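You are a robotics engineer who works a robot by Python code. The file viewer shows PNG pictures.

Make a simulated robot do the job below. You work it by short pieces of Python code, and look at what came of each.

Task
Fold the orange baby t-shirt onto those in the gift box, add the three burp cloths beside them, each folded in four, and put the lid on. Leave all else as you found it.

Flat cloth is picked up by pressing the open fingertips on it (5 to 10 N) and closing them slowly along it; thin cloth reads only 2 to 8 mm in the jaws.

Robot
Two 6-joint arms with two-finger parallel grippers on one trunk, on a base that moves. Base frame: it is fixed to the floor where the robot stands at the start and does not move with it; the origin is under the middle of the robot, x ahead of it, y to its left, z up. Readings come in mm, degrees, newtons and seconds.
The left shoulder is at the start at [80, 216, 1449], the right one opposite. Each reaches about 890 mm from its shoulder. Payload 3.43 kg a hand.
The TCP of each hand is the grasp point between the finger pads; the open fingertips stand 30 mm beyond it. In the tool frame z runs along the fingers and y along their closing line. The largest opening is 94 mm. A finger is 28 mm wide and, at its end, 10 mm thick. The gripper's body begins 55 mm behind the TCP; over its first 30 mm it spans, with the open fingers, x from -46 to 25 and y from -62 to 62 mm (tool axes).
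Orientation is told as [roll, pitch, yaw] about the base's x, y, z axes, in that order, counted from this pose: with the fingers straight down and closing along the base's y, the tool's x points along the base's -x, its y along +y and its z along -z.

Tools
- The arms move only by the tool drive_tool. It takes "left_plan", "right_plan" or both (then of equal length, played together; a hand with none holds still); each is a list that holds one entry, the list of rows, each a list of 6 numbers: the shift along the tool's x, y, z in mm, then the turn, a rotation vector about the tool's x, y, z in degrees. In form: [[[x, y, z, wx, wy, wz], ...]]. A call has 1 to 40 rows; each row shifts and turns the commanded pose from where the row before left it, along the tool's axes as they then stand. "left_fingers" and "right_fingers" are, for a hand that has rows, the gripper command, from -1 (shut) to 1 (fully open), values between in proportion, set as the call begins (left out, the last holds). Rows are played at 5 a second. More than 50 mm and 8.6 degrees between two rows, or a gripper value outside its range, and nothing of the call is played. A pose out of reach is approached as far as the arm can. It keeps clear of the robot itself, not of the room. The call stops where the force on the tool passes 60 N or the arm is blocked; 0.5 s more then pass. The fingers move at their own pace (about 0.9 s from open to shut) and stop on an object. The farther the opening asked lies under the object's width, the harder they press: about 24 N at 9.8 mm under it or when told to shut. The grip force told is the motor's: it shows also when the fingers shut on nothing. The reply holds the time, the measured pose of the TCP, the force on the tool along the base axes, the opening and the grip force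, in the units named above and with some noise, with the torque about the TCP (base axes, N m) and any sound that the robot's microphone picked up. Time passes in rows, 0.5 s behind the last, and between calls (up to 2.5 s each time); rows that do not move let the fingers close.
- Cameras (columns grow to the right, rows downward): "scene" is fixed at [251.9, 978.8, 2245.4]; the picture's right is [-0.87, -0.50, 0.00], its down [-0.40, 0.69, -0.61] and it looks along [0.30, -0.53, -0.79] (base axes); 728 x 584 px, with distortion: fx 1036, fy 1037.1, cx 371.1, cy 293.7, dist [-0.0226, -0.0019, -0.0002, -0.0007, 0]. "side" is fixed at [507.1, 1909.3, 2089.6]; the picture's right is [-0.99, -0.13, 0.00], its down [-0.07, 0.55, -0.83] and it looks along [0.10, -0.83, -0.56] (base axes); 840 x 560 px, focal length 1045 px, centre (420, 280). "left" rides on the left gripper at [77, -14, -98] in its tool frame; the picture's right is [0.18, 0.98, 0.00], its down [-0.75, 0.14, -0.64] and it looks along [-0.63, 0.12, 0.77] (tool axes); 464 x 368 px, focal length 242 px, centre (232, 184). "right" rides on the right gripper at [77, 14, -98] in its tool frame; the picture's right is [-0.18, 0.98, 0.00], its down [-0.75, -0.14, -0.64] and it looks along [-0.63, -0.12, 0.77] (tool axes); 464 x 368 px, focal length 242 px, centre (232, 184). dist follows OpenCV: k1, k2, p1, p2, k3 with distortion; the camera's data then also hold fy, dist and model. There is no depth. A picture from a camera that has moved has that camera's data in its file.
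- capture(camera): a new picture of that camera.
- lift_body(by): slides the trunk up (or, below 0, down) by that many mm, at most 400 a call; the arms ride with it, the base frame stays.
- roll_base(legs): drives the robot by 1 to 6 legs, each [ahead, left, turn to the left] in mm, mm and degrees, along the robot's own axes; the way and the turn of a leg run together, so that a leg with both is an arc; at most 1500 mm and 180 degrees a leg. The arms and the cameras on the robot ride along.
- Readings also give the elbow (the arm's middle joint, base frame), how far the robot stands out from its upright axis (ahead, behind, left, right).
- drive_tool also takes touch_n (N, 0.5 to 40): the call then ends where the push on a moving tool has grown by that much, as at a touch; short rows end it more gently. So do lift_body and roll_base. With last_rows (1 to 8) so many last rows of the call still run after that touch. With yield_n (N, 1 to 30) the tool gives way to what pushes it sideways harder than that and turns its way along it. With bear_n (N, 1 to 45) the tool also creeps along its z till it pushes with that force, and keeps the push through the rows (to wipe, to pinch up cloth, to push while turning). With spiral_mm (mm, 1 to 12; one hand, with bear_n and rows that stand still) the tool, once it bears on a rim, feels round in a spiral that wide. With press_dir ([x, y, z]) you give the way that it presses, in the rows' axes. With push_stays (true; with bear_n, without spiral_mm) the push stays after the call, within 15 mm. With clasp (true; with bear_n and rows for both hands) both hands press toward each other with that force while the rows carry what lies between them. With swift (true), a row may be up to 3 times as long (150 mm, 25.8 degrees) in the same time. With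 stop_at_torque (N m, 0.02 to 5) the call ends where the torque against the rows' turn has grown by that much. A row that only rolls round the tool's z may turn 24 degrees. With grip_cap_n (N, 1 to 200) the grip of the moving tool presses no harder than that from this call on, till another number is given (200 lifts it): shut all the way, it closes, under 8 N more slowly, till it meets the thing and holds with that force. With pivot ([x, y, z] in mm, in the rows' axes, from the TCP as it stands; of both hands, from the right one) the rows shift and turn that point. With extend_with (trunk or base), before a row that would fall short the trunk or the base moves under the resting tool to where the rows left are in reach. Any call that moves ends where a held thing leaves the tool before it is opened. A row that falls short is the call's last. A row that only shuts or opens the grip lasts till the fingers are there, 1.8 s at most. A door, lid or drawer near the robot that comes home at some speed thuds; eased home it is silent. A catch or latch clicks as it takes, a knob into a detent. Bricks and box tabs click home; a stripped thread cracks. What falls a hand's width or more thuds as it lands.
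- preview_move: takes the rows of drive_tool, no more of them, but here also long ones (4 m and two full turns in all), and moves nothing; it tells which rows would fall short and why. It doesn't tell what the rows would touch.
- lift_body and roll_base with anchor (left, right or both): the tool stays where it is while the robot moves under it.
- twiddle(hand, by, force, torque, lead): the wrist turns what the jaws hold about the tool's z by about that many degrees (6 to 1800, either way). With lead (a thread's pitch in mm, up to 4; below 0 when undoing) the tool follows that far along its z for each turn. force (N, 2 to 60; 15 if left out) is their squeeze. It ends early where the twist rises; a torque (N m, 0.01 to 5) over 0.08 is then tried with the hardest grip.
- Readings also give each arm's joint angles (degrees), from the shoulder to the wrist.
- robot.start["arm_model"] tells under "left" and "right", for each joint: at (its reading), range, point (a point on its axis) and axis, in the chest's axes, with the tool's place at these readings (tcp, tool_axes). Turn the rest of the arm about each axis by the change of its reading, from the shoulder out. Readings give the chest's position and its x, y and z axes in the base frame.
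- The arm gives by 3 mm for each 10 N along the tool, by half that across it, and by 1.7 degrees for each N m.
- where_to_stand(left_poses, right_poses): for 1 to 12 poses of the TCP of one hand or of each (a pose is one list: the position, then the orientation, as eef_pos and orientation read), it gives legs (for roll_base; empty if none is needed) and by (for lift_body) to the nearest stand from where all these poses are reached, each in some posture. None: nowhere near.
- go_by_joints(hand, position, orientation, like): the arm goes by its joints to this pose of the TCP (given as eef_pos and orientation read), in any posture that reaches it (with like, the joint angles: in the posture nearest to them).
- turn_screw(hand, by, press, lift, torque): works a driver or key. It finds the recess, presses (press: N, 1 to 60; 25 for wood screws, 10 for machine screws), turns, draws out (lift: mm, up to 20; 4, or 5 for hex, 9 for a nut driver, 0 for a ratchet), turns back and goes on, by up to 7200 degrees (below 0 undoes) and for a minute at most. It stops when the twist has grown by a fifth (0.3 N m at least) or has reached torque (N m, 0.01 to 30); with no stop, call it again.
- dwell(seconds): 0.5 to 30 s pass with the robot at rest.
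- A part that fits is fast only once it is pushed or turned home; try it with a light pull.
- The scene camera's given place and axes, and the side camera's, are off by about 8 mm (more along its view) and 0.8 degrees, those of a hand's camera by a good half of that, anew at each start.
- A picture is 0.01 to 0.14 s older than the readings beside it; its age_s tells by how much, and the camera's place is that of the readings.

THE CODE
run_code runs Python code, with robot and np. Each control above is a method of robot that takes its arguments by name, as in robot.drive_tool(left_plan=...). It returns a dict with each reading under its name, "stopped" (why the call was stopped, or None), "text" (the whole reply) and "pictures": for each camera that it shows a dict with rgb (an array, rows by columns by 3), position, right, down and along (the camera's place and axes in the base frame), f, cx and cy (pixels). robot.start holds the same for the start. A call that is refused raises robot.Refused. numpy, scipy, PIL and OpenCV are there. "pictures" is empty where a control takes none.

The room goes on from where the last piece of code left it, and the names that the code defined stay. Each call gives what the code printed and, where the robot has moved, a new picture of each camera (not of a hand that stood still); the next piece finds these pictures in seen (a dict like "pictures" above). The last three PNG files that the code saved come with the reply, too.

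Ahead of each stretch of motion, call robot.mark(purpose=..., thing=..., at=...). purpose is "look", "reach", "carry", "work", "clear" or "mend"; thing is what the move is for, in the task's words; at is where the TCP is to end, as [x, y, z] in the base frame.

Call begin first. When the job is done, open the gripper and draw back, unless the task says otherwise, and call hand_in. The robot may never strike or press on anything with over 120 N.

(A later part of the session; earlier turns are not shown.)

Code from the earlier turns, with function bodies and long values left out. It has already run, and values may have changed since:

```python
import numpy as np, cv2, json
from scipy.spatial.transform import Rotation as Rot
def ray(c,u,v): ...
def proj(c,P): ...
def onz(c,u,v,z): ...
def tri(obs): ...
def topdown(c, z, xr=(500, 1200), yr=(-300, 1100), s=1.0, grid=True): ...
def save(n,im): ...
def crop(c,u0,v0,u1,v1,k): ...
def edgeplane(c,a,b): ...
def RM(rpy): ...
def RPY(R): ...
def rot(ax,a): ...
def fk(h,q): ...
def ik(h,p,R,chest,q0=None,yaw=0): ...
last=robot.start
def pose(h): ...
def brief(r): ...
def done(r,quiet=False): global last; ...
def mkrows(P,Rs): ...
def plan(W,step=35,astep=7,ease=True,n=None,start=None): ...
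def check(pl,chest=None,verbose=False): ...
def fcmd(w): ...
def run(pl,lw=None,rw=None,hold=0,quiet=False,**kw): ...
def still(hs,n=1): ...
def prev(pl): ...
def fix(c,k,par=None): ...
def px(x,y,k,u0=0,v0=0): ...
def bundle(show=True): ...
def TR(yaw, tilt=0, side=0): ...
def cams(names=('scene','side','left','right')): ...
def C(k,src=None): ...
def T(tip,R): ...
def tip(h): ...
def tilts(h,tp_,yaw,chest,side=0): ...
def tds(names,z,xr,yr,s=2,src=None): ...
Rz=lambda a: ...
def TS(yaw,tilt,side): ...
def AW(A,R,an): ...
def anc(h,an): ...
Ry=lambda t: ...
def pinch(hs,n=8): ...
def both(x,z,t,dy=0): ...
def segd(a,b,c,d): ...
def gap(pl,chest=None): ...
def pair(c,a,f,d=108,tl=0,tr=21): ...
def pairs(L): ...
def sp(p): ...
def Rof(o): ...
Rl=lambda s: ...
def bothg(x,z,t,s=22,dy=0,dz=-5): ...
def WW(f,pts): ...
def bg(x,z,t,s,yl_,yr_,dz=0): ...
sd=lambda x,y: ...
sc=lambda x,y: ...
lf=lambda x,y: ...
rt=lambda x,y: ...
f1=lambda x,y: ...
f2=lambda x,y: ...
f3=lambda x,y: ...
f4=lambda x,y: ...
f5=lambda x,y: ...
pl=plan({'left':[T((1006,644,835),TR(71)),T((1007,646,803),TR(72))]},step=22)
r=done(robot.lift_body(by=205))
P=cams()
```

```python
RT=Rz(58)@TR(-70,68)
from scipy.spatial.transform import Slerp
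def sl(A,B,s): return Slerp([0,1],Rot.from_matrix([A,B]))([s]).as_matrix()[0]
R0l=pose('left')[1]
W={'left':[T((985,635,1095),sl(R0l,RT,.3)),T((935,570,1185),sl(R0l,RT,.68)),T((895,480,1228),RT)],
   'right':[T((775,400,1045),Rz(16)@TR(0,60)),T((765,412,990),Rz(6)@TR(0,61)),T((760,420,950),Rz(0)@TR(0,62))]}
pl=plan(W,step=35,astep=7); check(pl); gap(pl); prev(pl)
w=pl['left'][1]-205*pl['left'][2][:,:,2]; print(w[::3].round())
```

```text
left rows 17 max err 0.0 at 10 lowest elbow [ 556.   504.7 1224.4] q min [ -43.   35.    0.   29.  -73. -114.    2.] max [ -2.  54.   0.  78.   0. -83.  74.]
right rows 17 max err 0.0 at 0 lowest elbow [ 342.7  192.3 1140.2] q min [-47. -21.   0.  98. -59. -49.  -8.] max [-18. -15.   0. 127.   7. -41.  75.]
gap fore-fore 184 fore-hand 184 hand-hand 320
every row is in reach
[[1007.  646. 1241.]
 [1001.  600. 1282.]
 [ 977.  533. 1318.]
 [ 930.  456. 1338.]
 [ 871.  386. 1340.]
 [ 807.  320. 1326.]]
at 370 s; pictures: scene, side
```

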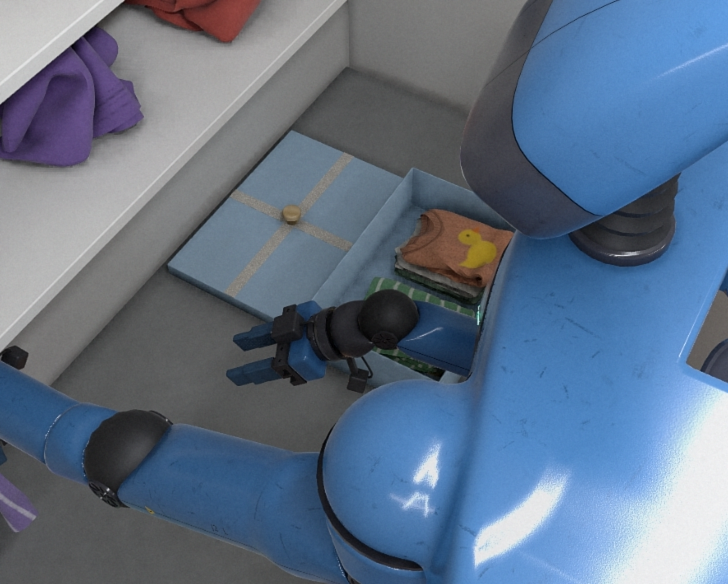

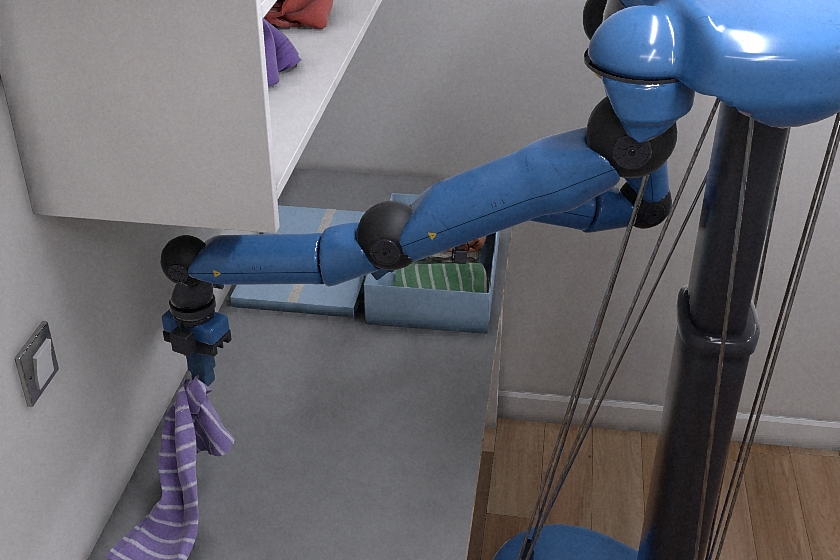

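```python
W['left']=[T((985,635,1072),sl(R0l,RT,.3)),T((935,570,1152),sl(R0l,RT,.68)),T((890,480,1228),RT)]
pl=plan(W,step=35,astep=7); check(pl); gap(pl)
w=pl['left'][1]-205*pl['left'][2][:,:,2]; print(w[:,2].max())
robot.mark(purpose='work',thing='purple burp cloth',at=[875,456,1240])
r=run(pl)
r=done(robot.dwell(seconds=2.5),True)
P=cams(); PB=P
save('a',np.hstack([crop(P['scene'],20,250,300,554,3),crop(P['side'],200,160,430,464,3)]))
save('b',np.hstack([crop(P['left'],0,0,464,300,2),crop(P['right'],0,0,464,300,2)]))
```

```text
left rows 17 max err 0.0 at 9 lowest elbow [ 552.9  505.6 1221.9] q min [ -44.   35.    0.   29.  -74. -111.    1.] max [ -2.  54.   0.  79.   0. -83.  74.]
right rows 17 max err 0.0 at 0 lowest elbow [ 342.7  192.3 1140.2] q min [-47. -21.   0.  98. -59. -49.  -8.] max [-18. -15.   0. 127.   7. -41.  75.]
gap fore-fore 182 fore-hand 182 hand-hand 306
1316.0325494527392
t 373.5 stopped None chest [ 302.7  452.  1499.3]
  left [ 875.9  456.8 1240.3] [ 66.6 -18.5 -24.2] F [ 0.   1.2 -1.8] w 4.1 g 5.9 q [ -44.   35.    0.   79.  -74. -109.    1.]
  right [733.6 420.3 964.5] [  0.2 -62.2   0.1] F [-0.4 -3.5 -0.6] w 45.2 g 0.0 q [-47. -16.   0.  98. -60. -48.  75.]
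   left joints allow a turn about the tool's z of: [170.0, -170.0] | right joints allow a turn about the tool's z of: [90.0, -240.0]
at 376 s; pictures: scene, right, left, side, a.png, b.png
```

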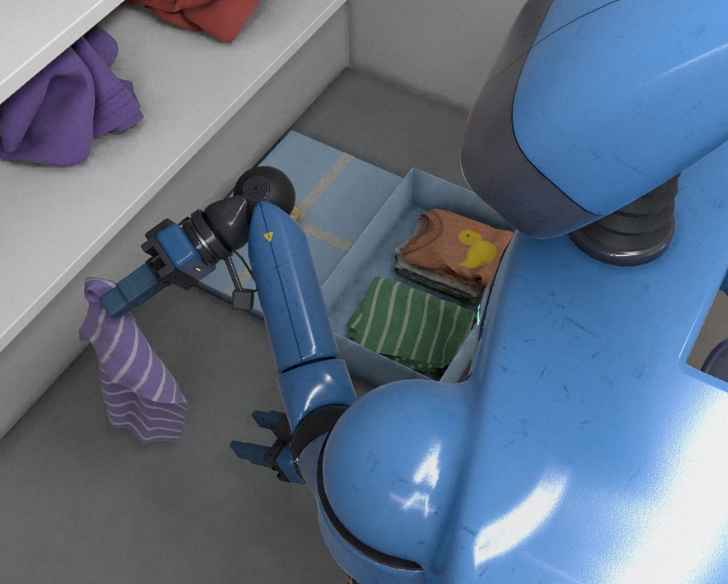

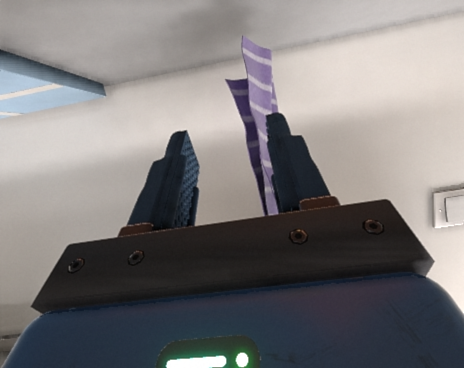

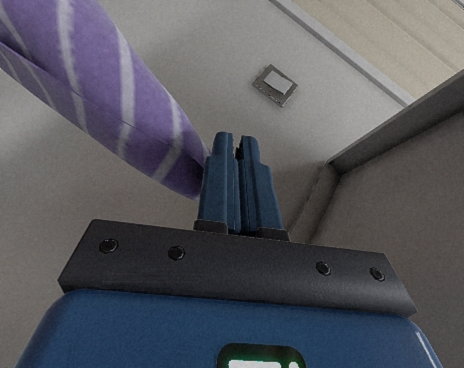

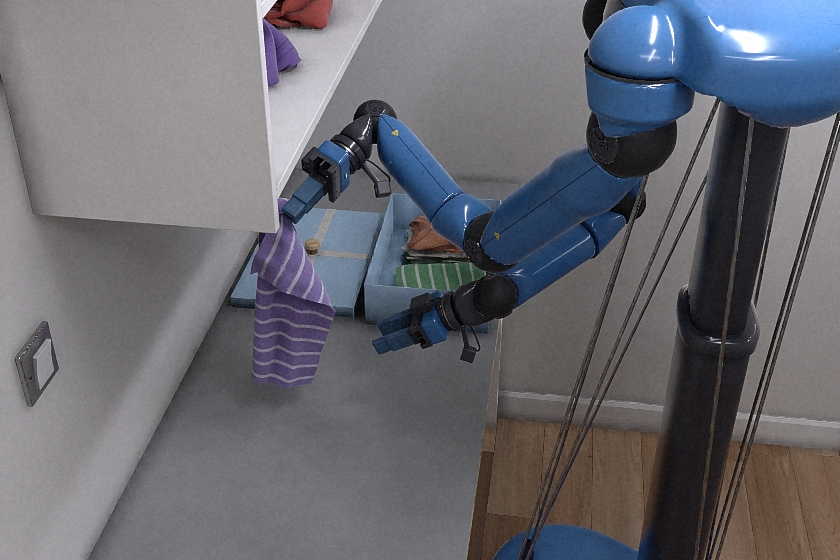

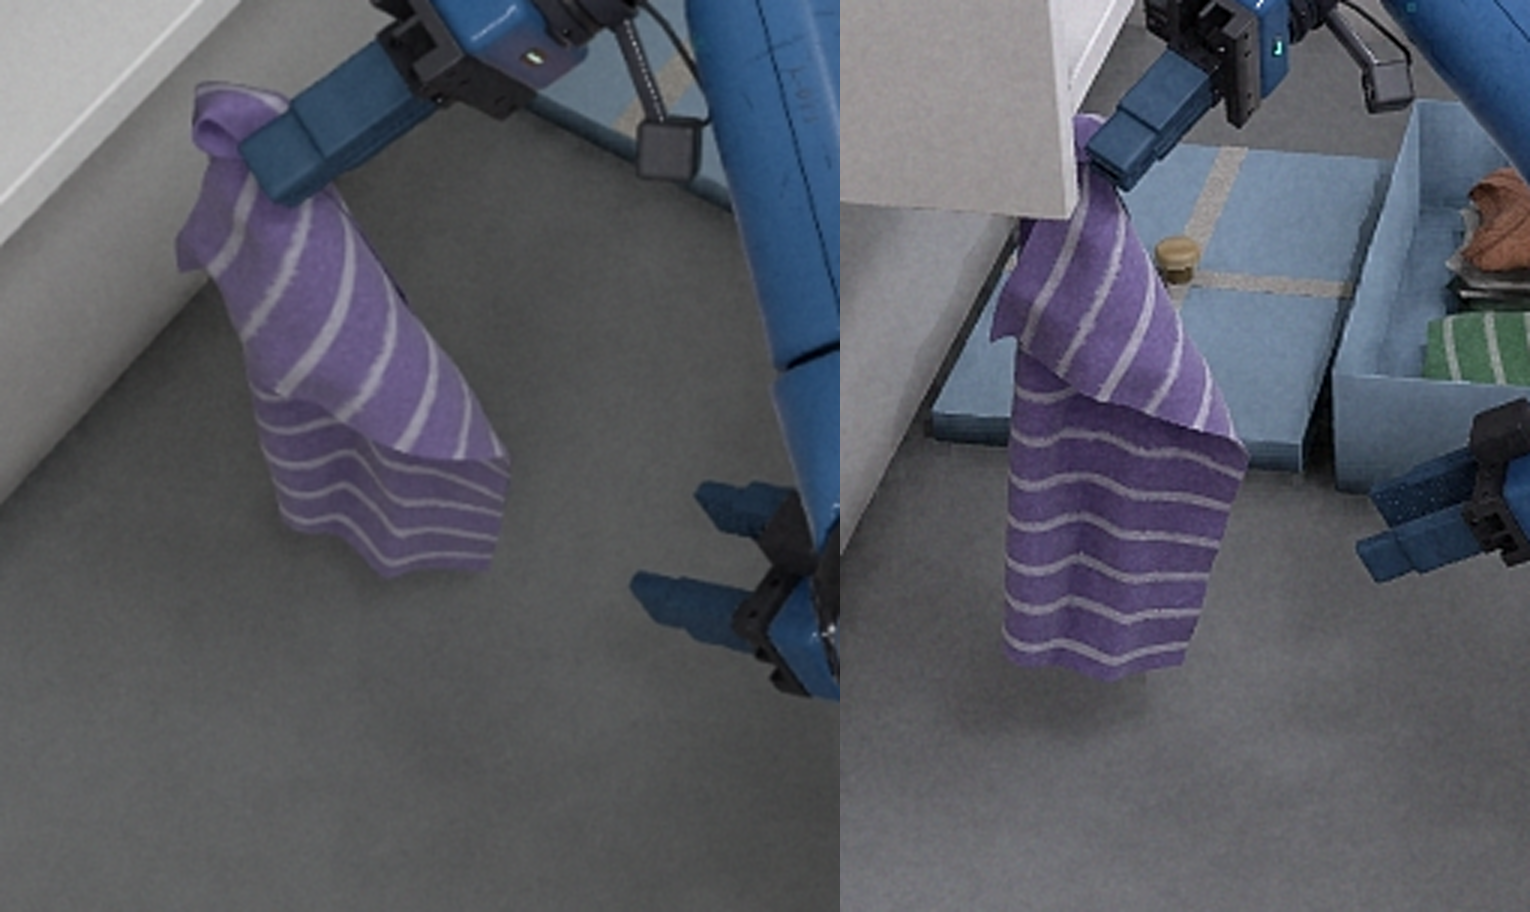

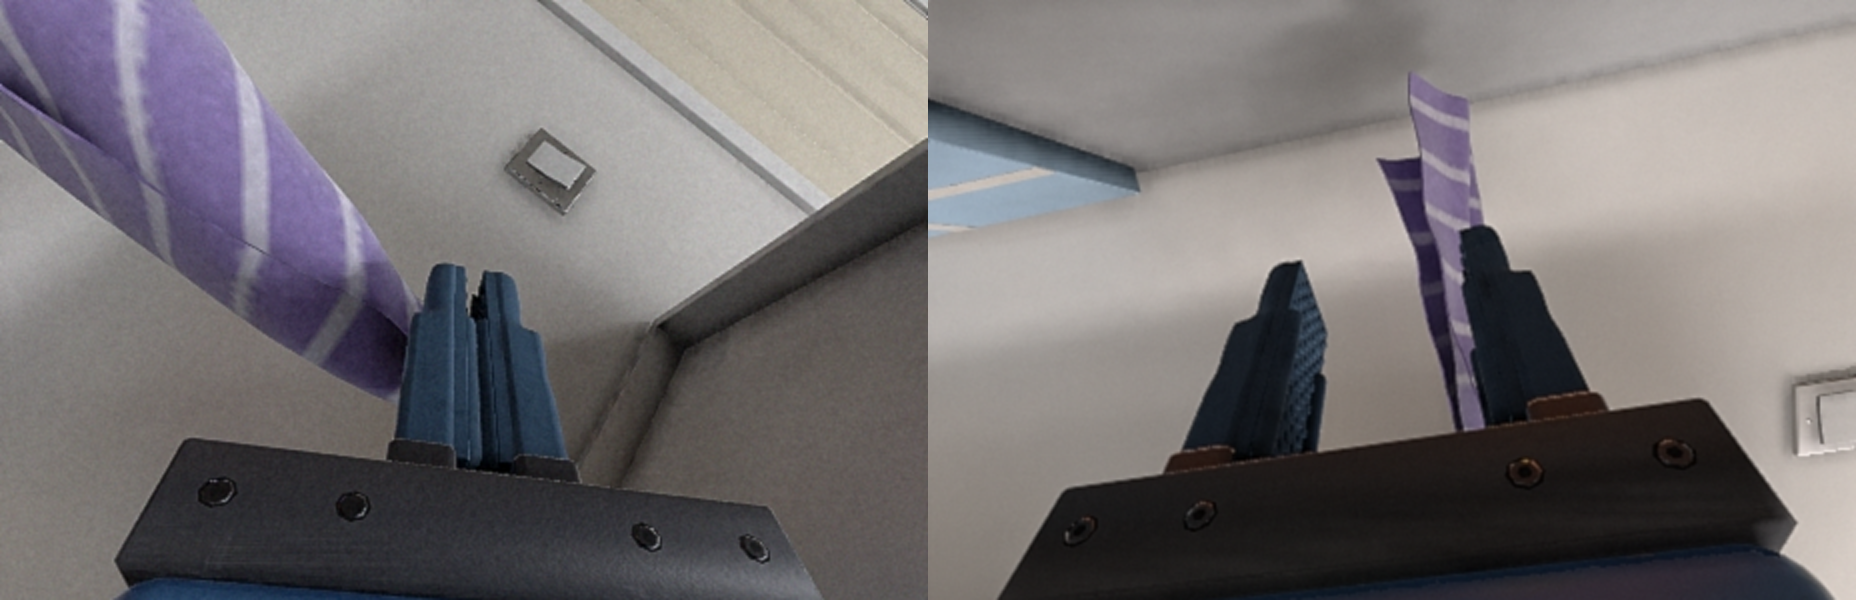

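```python
P=cams(); PB=P
cs,cd,cl,cr=[C(k,P) for k in ['scene','side','left','right']]
save('a',np.hstack([crop(P['scene'],145,405,195,455,12),crop(P['side'],280,345,330,395,12),crop(P['right'],222,30,282,90,10)]))
print(tri([(cs,*px(490,570,3,20,250)),(cd,*px(1183-840,665,3,200,160)),(cr,*px(1410-928,72,2))]))
save('b',np.hstack([crop(P['scene'],70,265,150,365,8),crop(P['side'],240,185,320,285,8)]))
```

```text
(array([876.4, 436.7, 853.3]), [3.0, 2.2, 1.6])
at 379 s; pictures: a.png, b.png
```

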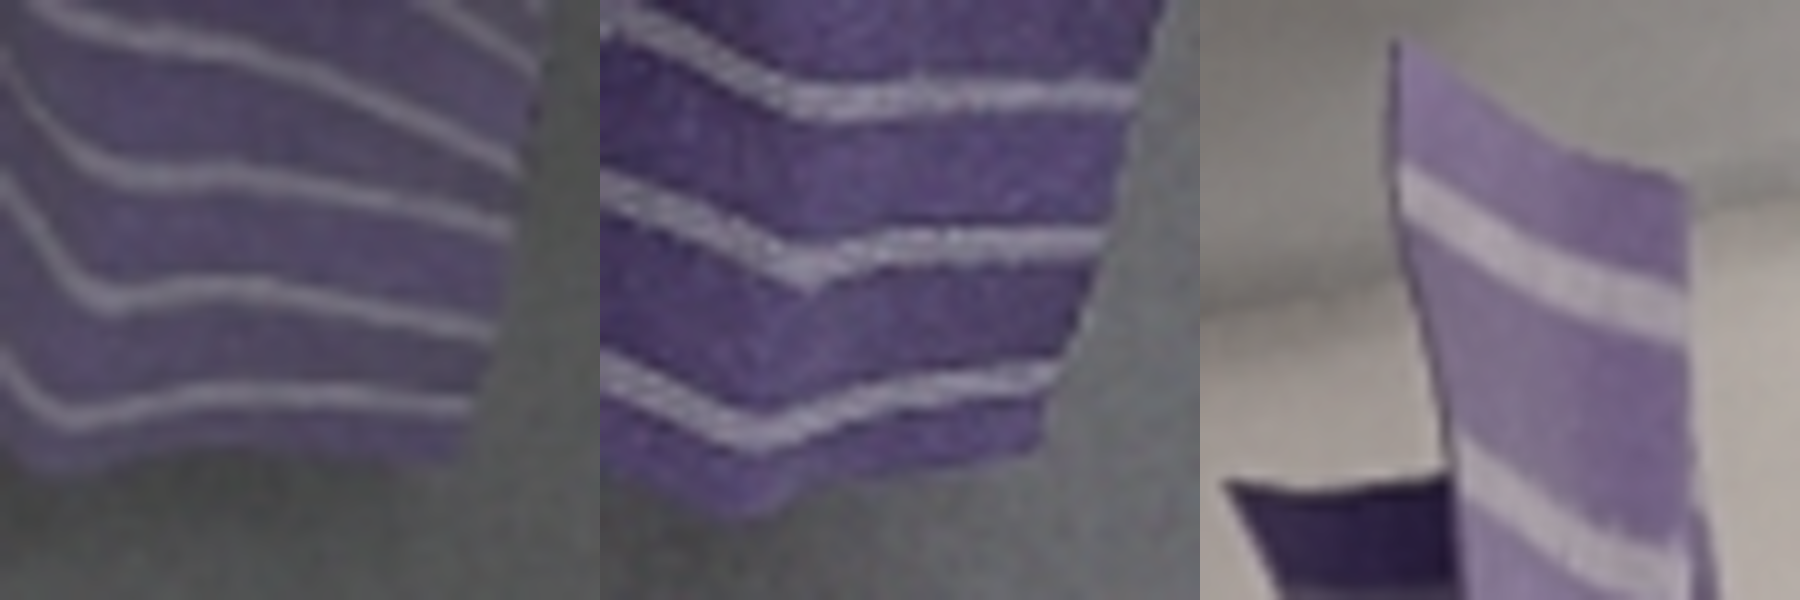

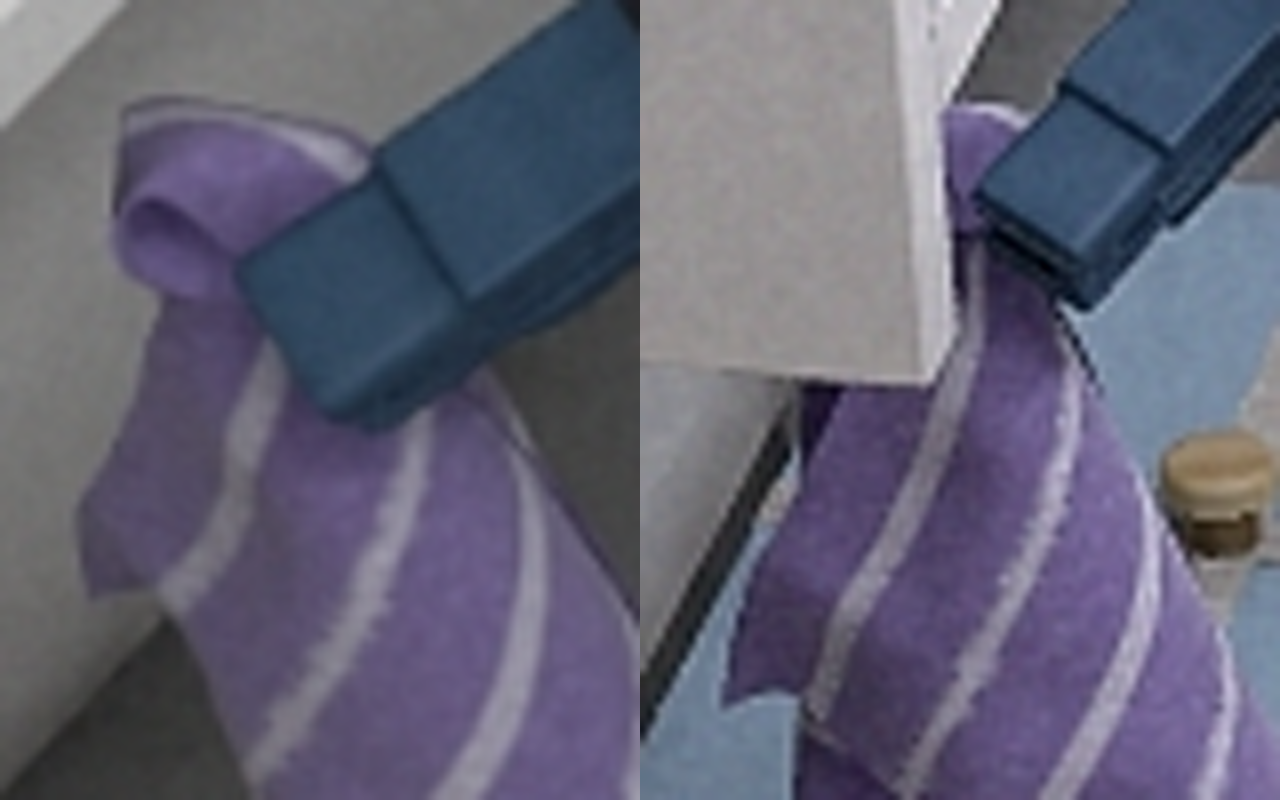

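```python
sc=lambda x,y:(cs,*px(x,y,12,145,405)); sd=lambda x,y:(cd,*px(x-600,y,12,280,345)); rt=lambda x,y:(cr,*px(x-1200,y,10,222,30))
A,e=tri([sc(458,466),sd(1040,447),rt(1397,38)]); print(A,e)
print(tri([sc(472,408),sd(1057,370),rt(1403,180)]))
print(tri([sc(497,332),sd(1105,238),rt(1455,470)]))
print(tri([sc(65,470),sd(750,515),rt(1687,185)]))
print(tri([sc(230,447),sd(880,475),rt(1560,148)]))
print(tri([sc(458,466),rt(1397,38)]),tri([sd(1040,447),rt(1397,38)]))
```

```text
[872.7 439.1 852.9] [0.7, 0.6, 0.8]
(array([869.7, 437.2, 866.7]), [0.6, 0.6, 0.3])
(array([860.7, 438.1, 895. ]), [0.7, 1.1, 0.9])
(array([911.3, 468.5, 860.5]), [1.2, 1.3, 0.7])
(array([895.2, 454.4, 858.8]), [0.9, 1.5, 0.7])
(array([871.7, 439.1, 853.8]), [0.5, 0.5]) (array([873.3, 439. , 852.9]), [0.5, 0.5])
at 379 s; pictures: none, as the robot has not moved
```

```python
Rr=Rz(28)@TR(0,70); tcp=A-Rr@np.array([12,0,11.])
W={'right':[(tcp-55*Rr[:,2]+[0,0,3],Rz(22)@TR(0,69)),(tcp,Rr)]}
pl=plan(W,step=24); check(pl); gap(pl); prev(pl)
print('camera',tcp+Rr@[77,14,-98],'tip',tcp+30*Rr[:,2])
robot.mark(purpose='reach',thing='purple burp cloth',at=list(map(float,tcp.round())))
r=run(pl,rw=36)
P=cams(['scene','side','right'])
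save('a',np.hstack([crop(P['scene'],140,390,240,490,7),crop(P['right'],180,70,280,170,7),crop(P['side'],270,330,350,430,7)]))
```

```text
right rows 9 max err 33.4 at 9 lowest elbow [ 376.2  233.3 1135.2] q min [ -47.  -15.    0.   53. -164.  -48.   75.] max [-22.   6.   0.  98. -60.  -5. 164.]
gap fore-fore 183 fore-hand 183 hand-hand 318
right hand would fall short: row 6, 7, 9 (row 6: the arm can't take that pose from this posture; short by 17.0 mm and 3.0 degrees; another posture of the arm reaches the last pose; with extend_with the robot looks for a place from which the rows are in reach)
camera [756.  392.9 829.1] tip [892.1 449.4 857.7]
t 382.8 stopped None chest [ 302.8  451.9 1499.3]
  left [ 876.1  456.9 1240.2] [ 66.5 -18.5 -24.2] F [ 0.1  1.2 -1.7] w 4.1 g 6.3 q [ -44.   35.    0.   79.  -73. -109.    1.]
  right [810.  412.4 897.6] [  0.4 -68.   19.4] F [-1.3 -2.2 -2.6] w 36.2 g 0.0 q [ -24.   -7.    0.   73. -111.   -4.  113.]
   right hand out of reach, approached as far as the arm can: row 6 (row 6: the arm can't take that pose from this posture; short by 17.0 mm and 3.0 degrees) | right joints allow a turn about the tool's z of: [60.0, -300.0]
at 383 s; pictures: scene, right, side, a.png
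```

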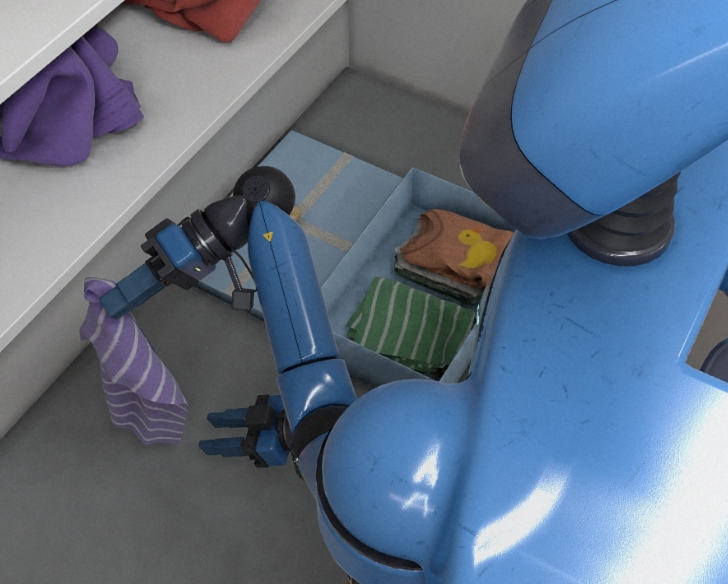

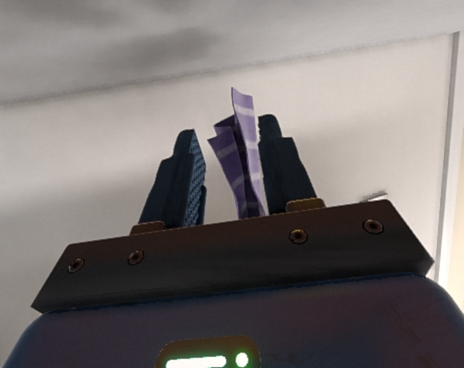

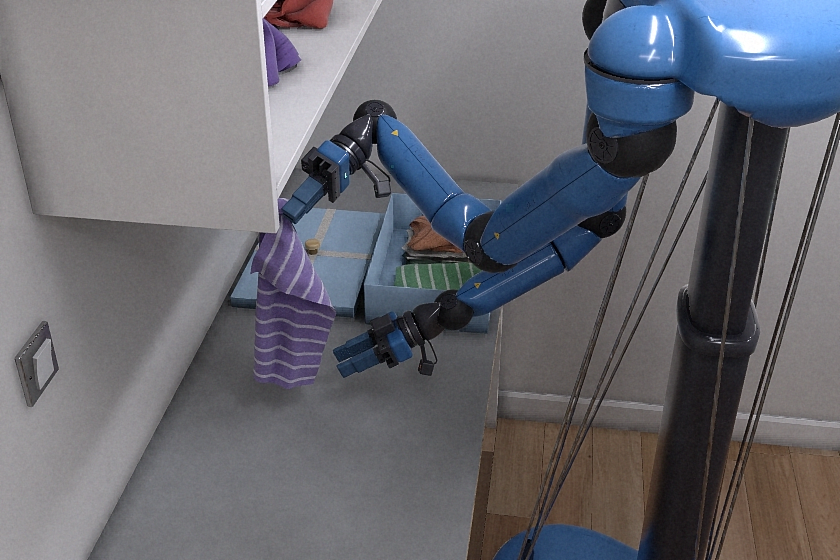

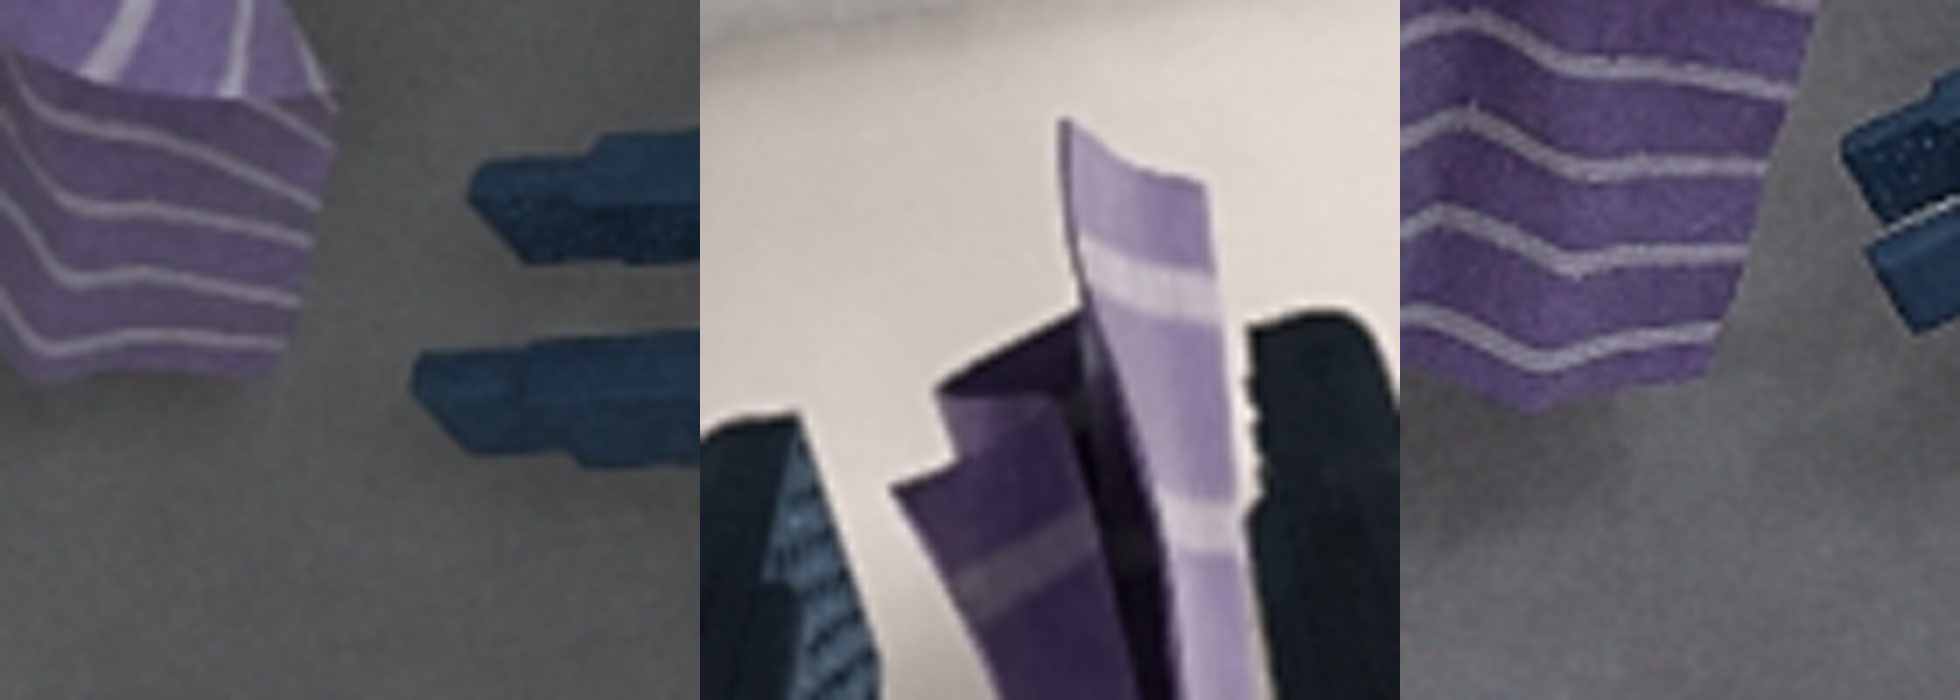

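```python
for az,tl in [(8,68),(5,70),(10,64),(0,70)]:
    Rr=Rz(az)@TR(0,tl); tcp=A-Rr@np.array([12,-5,11.])
    W={'right':[(tcp-30*Rr[:,2]+[0,0,2],Rz(az+3)@TR(0,tl)),(tcp,Rr)]}
    pl=plan(W,step=20); print(az,tl,tcp.round()); check(pl); prev(pl)
```

```text
8 68 [866. 443. 868.]
right rows 6 max err 0.0 at 4 lowest elbow [ 387.2  238.4 1135.2] q min [ -32.   -7.    0.   47. -112.  -23.  107.] max [ -24.   10.    0.   73. -101.   -4.  123.]
every row is in reach
5 70 [866. 444. 868.]
right rows 6 max err 0.0 at 4 lowest elbow [ 379.2  234.6 1135.2] q min [ -34.   -7.    0.   43. -114.  -29.  110.] max [ -24.   12.    0.   73. -105.   -4.  128.]
every row is in reach
10 64 [867. 443. 869.]
right rows 6 max err 0.0 at 4 lowest elbow [ 386.4  237.9 1135.2] q min [ -30.   -7.    0.   52. -110.  -18.   84.] max [-24.   9.   0.  73. -79.  -4. 112.]
every row is in reach
0 70 [866. 444. 868.]
right rows 6 max err 0.0 at 5 lowest elbow [ 379.2  234.6 1135.2] q min [ -37.   -7.    0.   39. -110.  -35.  107.] max [ -24.   14.    0.   73. -100.   -4.  126.]
every row is in reach
at 384 s; pictures: scene, side
```

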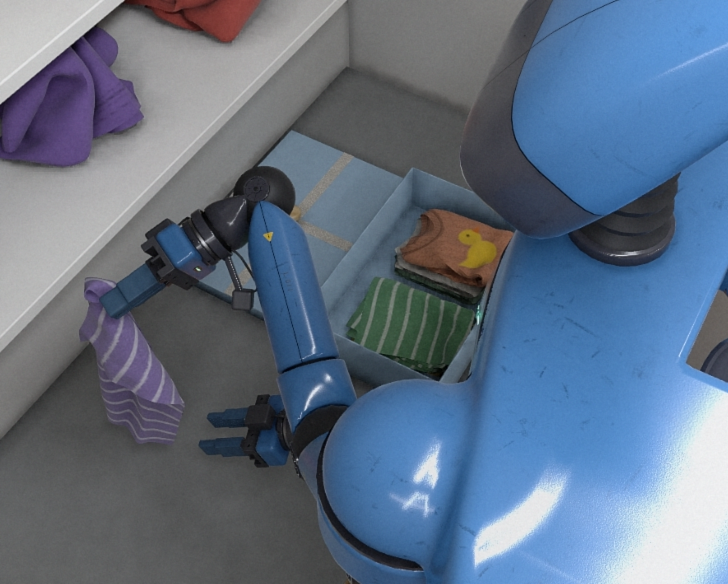

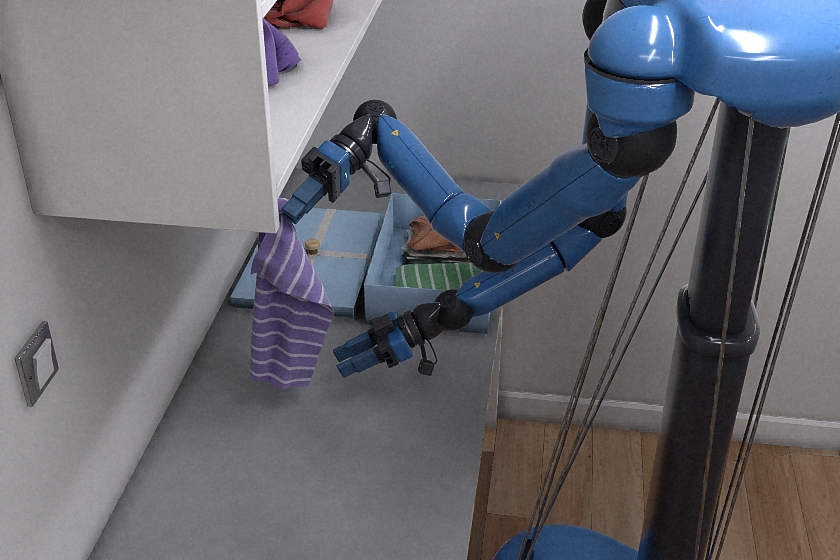

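```python
ims=[]
for i in range(3):
    r=done(robot.dwell(seconds=.7),True)
    P=cams(['scene','side','right'])
    ims.append(np.hstack([crop(P['scene'],150,415,200,455,8),crop(P['side'],285,360,335,400,8),crop(P['right'],205,75,265,115,8)]))
save('a',np.vstack(ims)); print(last['time'])
```

```text
385.7
at 386 s; pictures: scene, side, a.png
```

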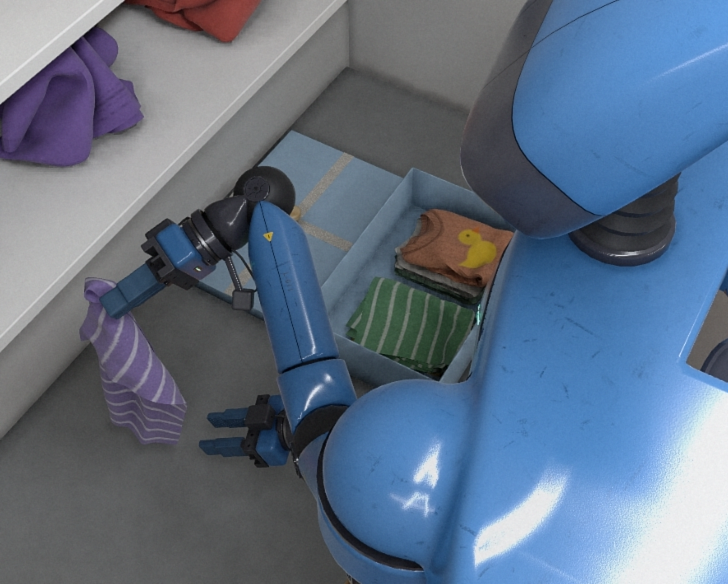

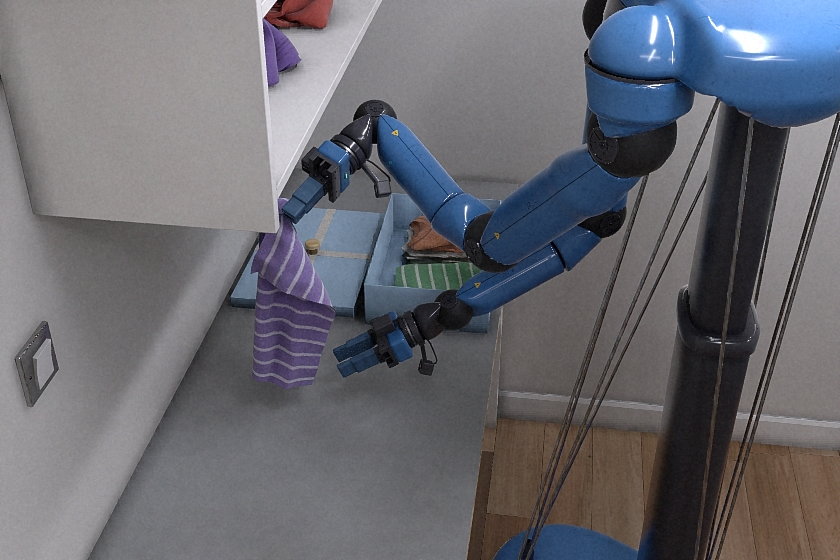

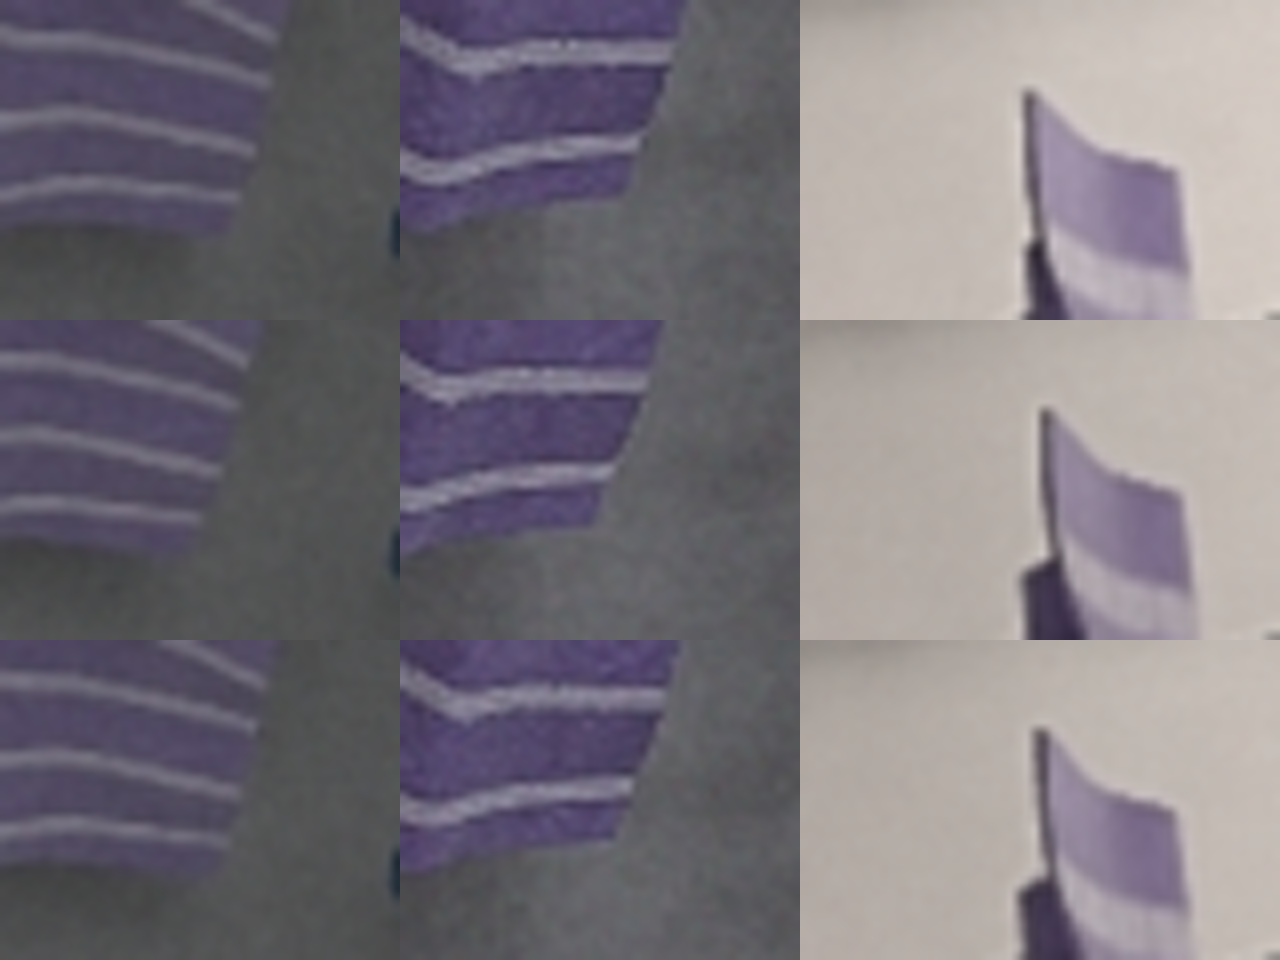

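```python
cs,cd,cr=[C(k,P) for k in ['scene','side','right']]
Q=[]
for (a,b,c) in [((228,236),(226,195),(228,90)),((192,236),(196,203),(247,88)),((215,238),(215,196),(240,88))]:
    q,e=tri([(cs,*px(*a,8,150,415)),(cd,*px(*b,8,285,360)),(cr,*px(*c,8,205,75))]); Q.append(q); print(q,e)
A=np.mean(Q[:2],0)
Rr=Rz(8)@TR(0,68); tcp=A-Rr@np.array([12,-4,11.])
W={'right':[(tcp-30*Rr[:,2]+[0,0,2],Rz(11)@TR(0,68)),(tcp,Rr)]}
pl=plan(W,step=20); check(pl)
t=robot.preview_move(right_plan=[pl['right'][0]])['text']; print(t,tcp)
if 'every row' in t:
    r=run(pl,rw=40)
P=cams(['scene','side','right'])
save('a',np.hstack([crop(P['scene'],140,390,240,490,7),crop(P['right'],180,70,280,170,7),crop(P['side'],270,330,350,430,7)]))
```

```text
[878.6 443.  851.2] [0.5, 1.1, 1.2]
[884.7 446.6 851. ] [0.6, 1.1, 1.0]
[880.6 444.6 851.4] [0.7, 0.7, 0.8]
right rows 6 max err 0.0 at 3 lowest elbow [ 378.9  234.6 1135.2] q min [ -32.   -7.    0.   43. -116.  -24.  107.] max [ -24.   13.    0.   73. -102.   -4.  127.]
every row is in reach [875.5 448.  866.3]
t 387.2 stopped None chest [ 303.   452.2 1499.3]
  left [ 876.3  457.1 1240.1] [ 66.5 -18.5 -24.2] F [ 0.2  1.1 -1.9] w 4.1 g 6.7 q [ -44.   35.    0.   79.  -73. -109.    1.]
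  right [874.9 448.6 866.4] [  0.  -67.9   7.7] F [ 1.8 -2.  -2.6] w 40.1 g 0.0 q [ -31.   12.    0.   43. -114.  -24.  125.]
   right joints allow a turn about the tool's z of: [50.0, -290.0]
at 387 s; pictures: scene, right, side, a.png
```

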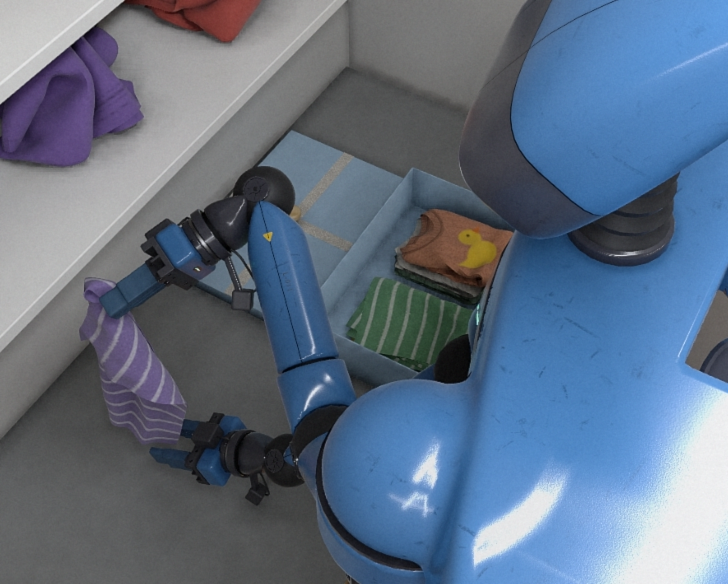

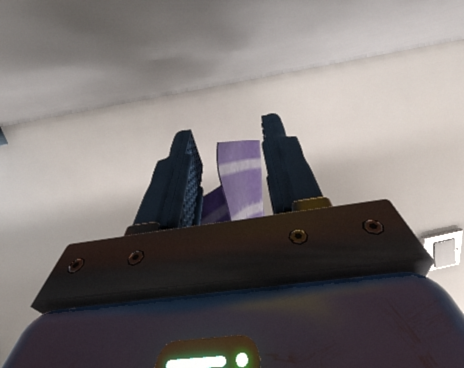

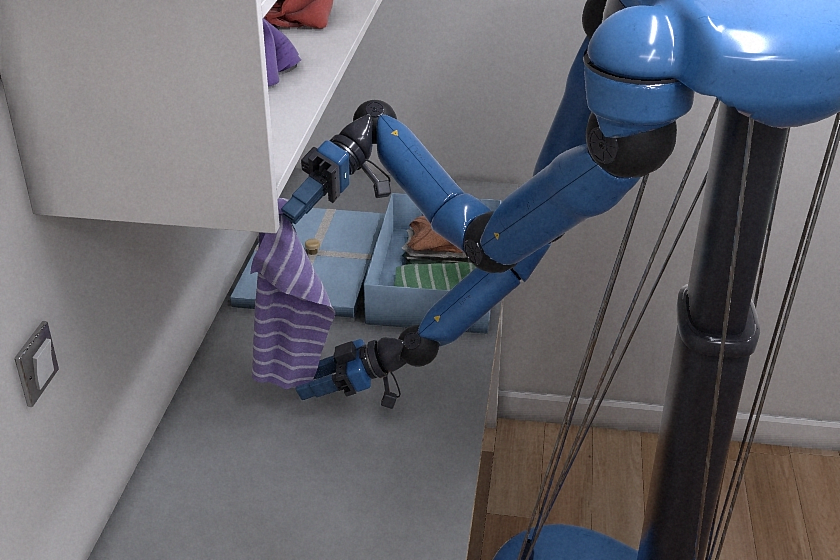

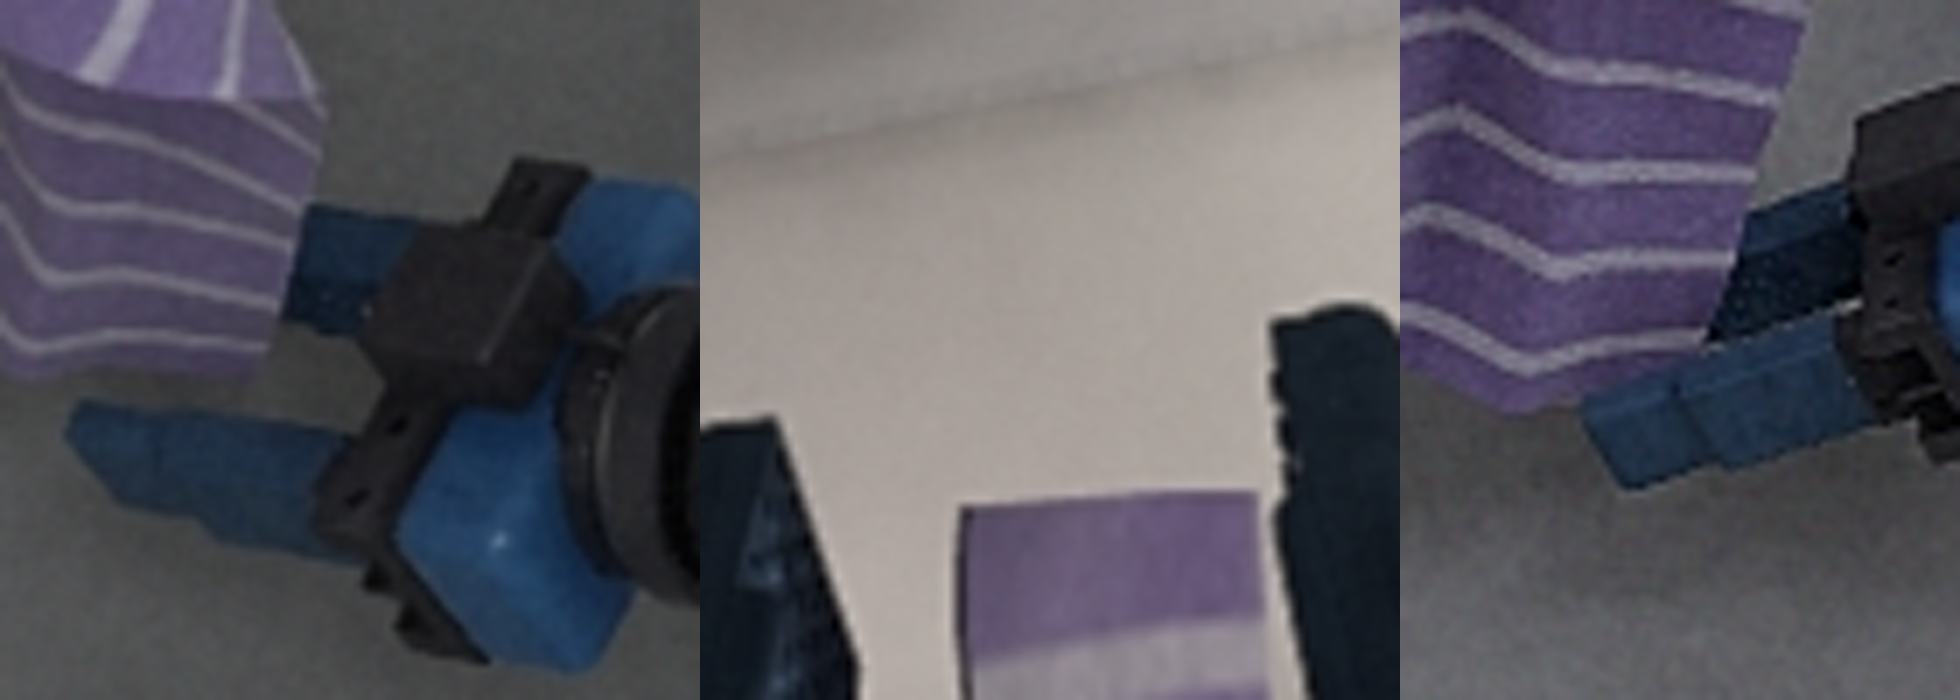

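```python
r=run(still(['right'],2),rw=0,grip_cap_n=200)
Rr0=pose('right')[1]; Rl0=pose('left')[1]; print(tip('right'))
def rollz(R,a): return R@Rz(a)
Rl1=Rz(-15)@TR(0,62)
W={'right':[T((890,405,925),rollz(Rz(5)@TR(0,60),-45)),T((880,370,1030),rollz(Rz(5)@TR(0,58),-95)),T((880,378,1150),rollz(Rz(5)@TR(0,64),-145)),T((885,410,1228),rollz(Rz(5)@TR(0,70),-180))],
   'left':[T((885,545,1195),sl(Rl0,Rl1,.25)),T((870,600,1120),sl(Rl0,Rl1,.5)),T((850,610,1030),sl(Rl0,Rl1,.75)),T((825,585,965),Rl1)]}
pl=plan(W,step=35,astep=8); check(pl); gap(pl); prev(pl)
print(np.linalg.norm((pl['left'][1]+30*pl['left'][2][:,:,2])-(pl['right'][1]+30*pl['right'][2][:,:,2]),axis=1).round())
for h in pl:
    cam=pl[h][1]+pl[h][2]@np.array([77,0,-98.]); w=pl[h][1]-205*pl[h][2][:,:,2]; print(h,'cam z',cam[:,2].min().round(),cam[np.argmax(cam[:,2])].round(),'wrist top',w[np.argmax(w[:,2])].round())
```

```text
t 388.4 stopped None chest [ 302.7  452.  1499.3]
  left [ 876.   456.9 1240.3] [ 66.5 -18.6 -24.2] F [ 0.   1.  -1.9] w 4.1 g 6.0 q [ -44.   35.    0.   79.  -73. -109.    1.]
  right [875.  448.4 866.2] [  0.  -67.8   7.7] F [ 2.  -2.5 -2.4] w 5.8 g 24.4 q [ -31.   12.    0.   43. -114.  -24.  126.]
   right joints allow a turn about the tool's z of: [50.0, -290.0]
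[902.5 452.1 854.9]
right rows 25 max err 0.0 at 25 lowest elbow [ 384.1  236.9 1135.2] q min [ -31.   -6.    0.   43. -114.  -63. -159.] max [-21.  13.   0. 127. -19. -20. 126.]
left rows 25 max err 0.0 at 3 lowest elbow [ 386.4  666.2 1135.2] q min [ -44.  -17.    0.   79.  -73. -109.  -20.] max [ -7.  35.   0. 117.  18. -24.   7.]
gap fore-fore 197 fore-hand 197 hand-hand 197
every row is in reach
[375. 370. 360. 348. 335. 323. 311. 299. 288. 278. 269. 261. 255. 248. 241. 237. 237. 240. 247. 256. 267. 278. 290. 303. 314. 322.]
right cam z 832.0 [ 791.  402. 1344.] wrist top [ 665.  391. 1308.]
left cam z 957.0 [ 761.  410. 1253.] wrist top [ 760.  341. 1323.]
at 389 s; pictures: scene, right, side
```

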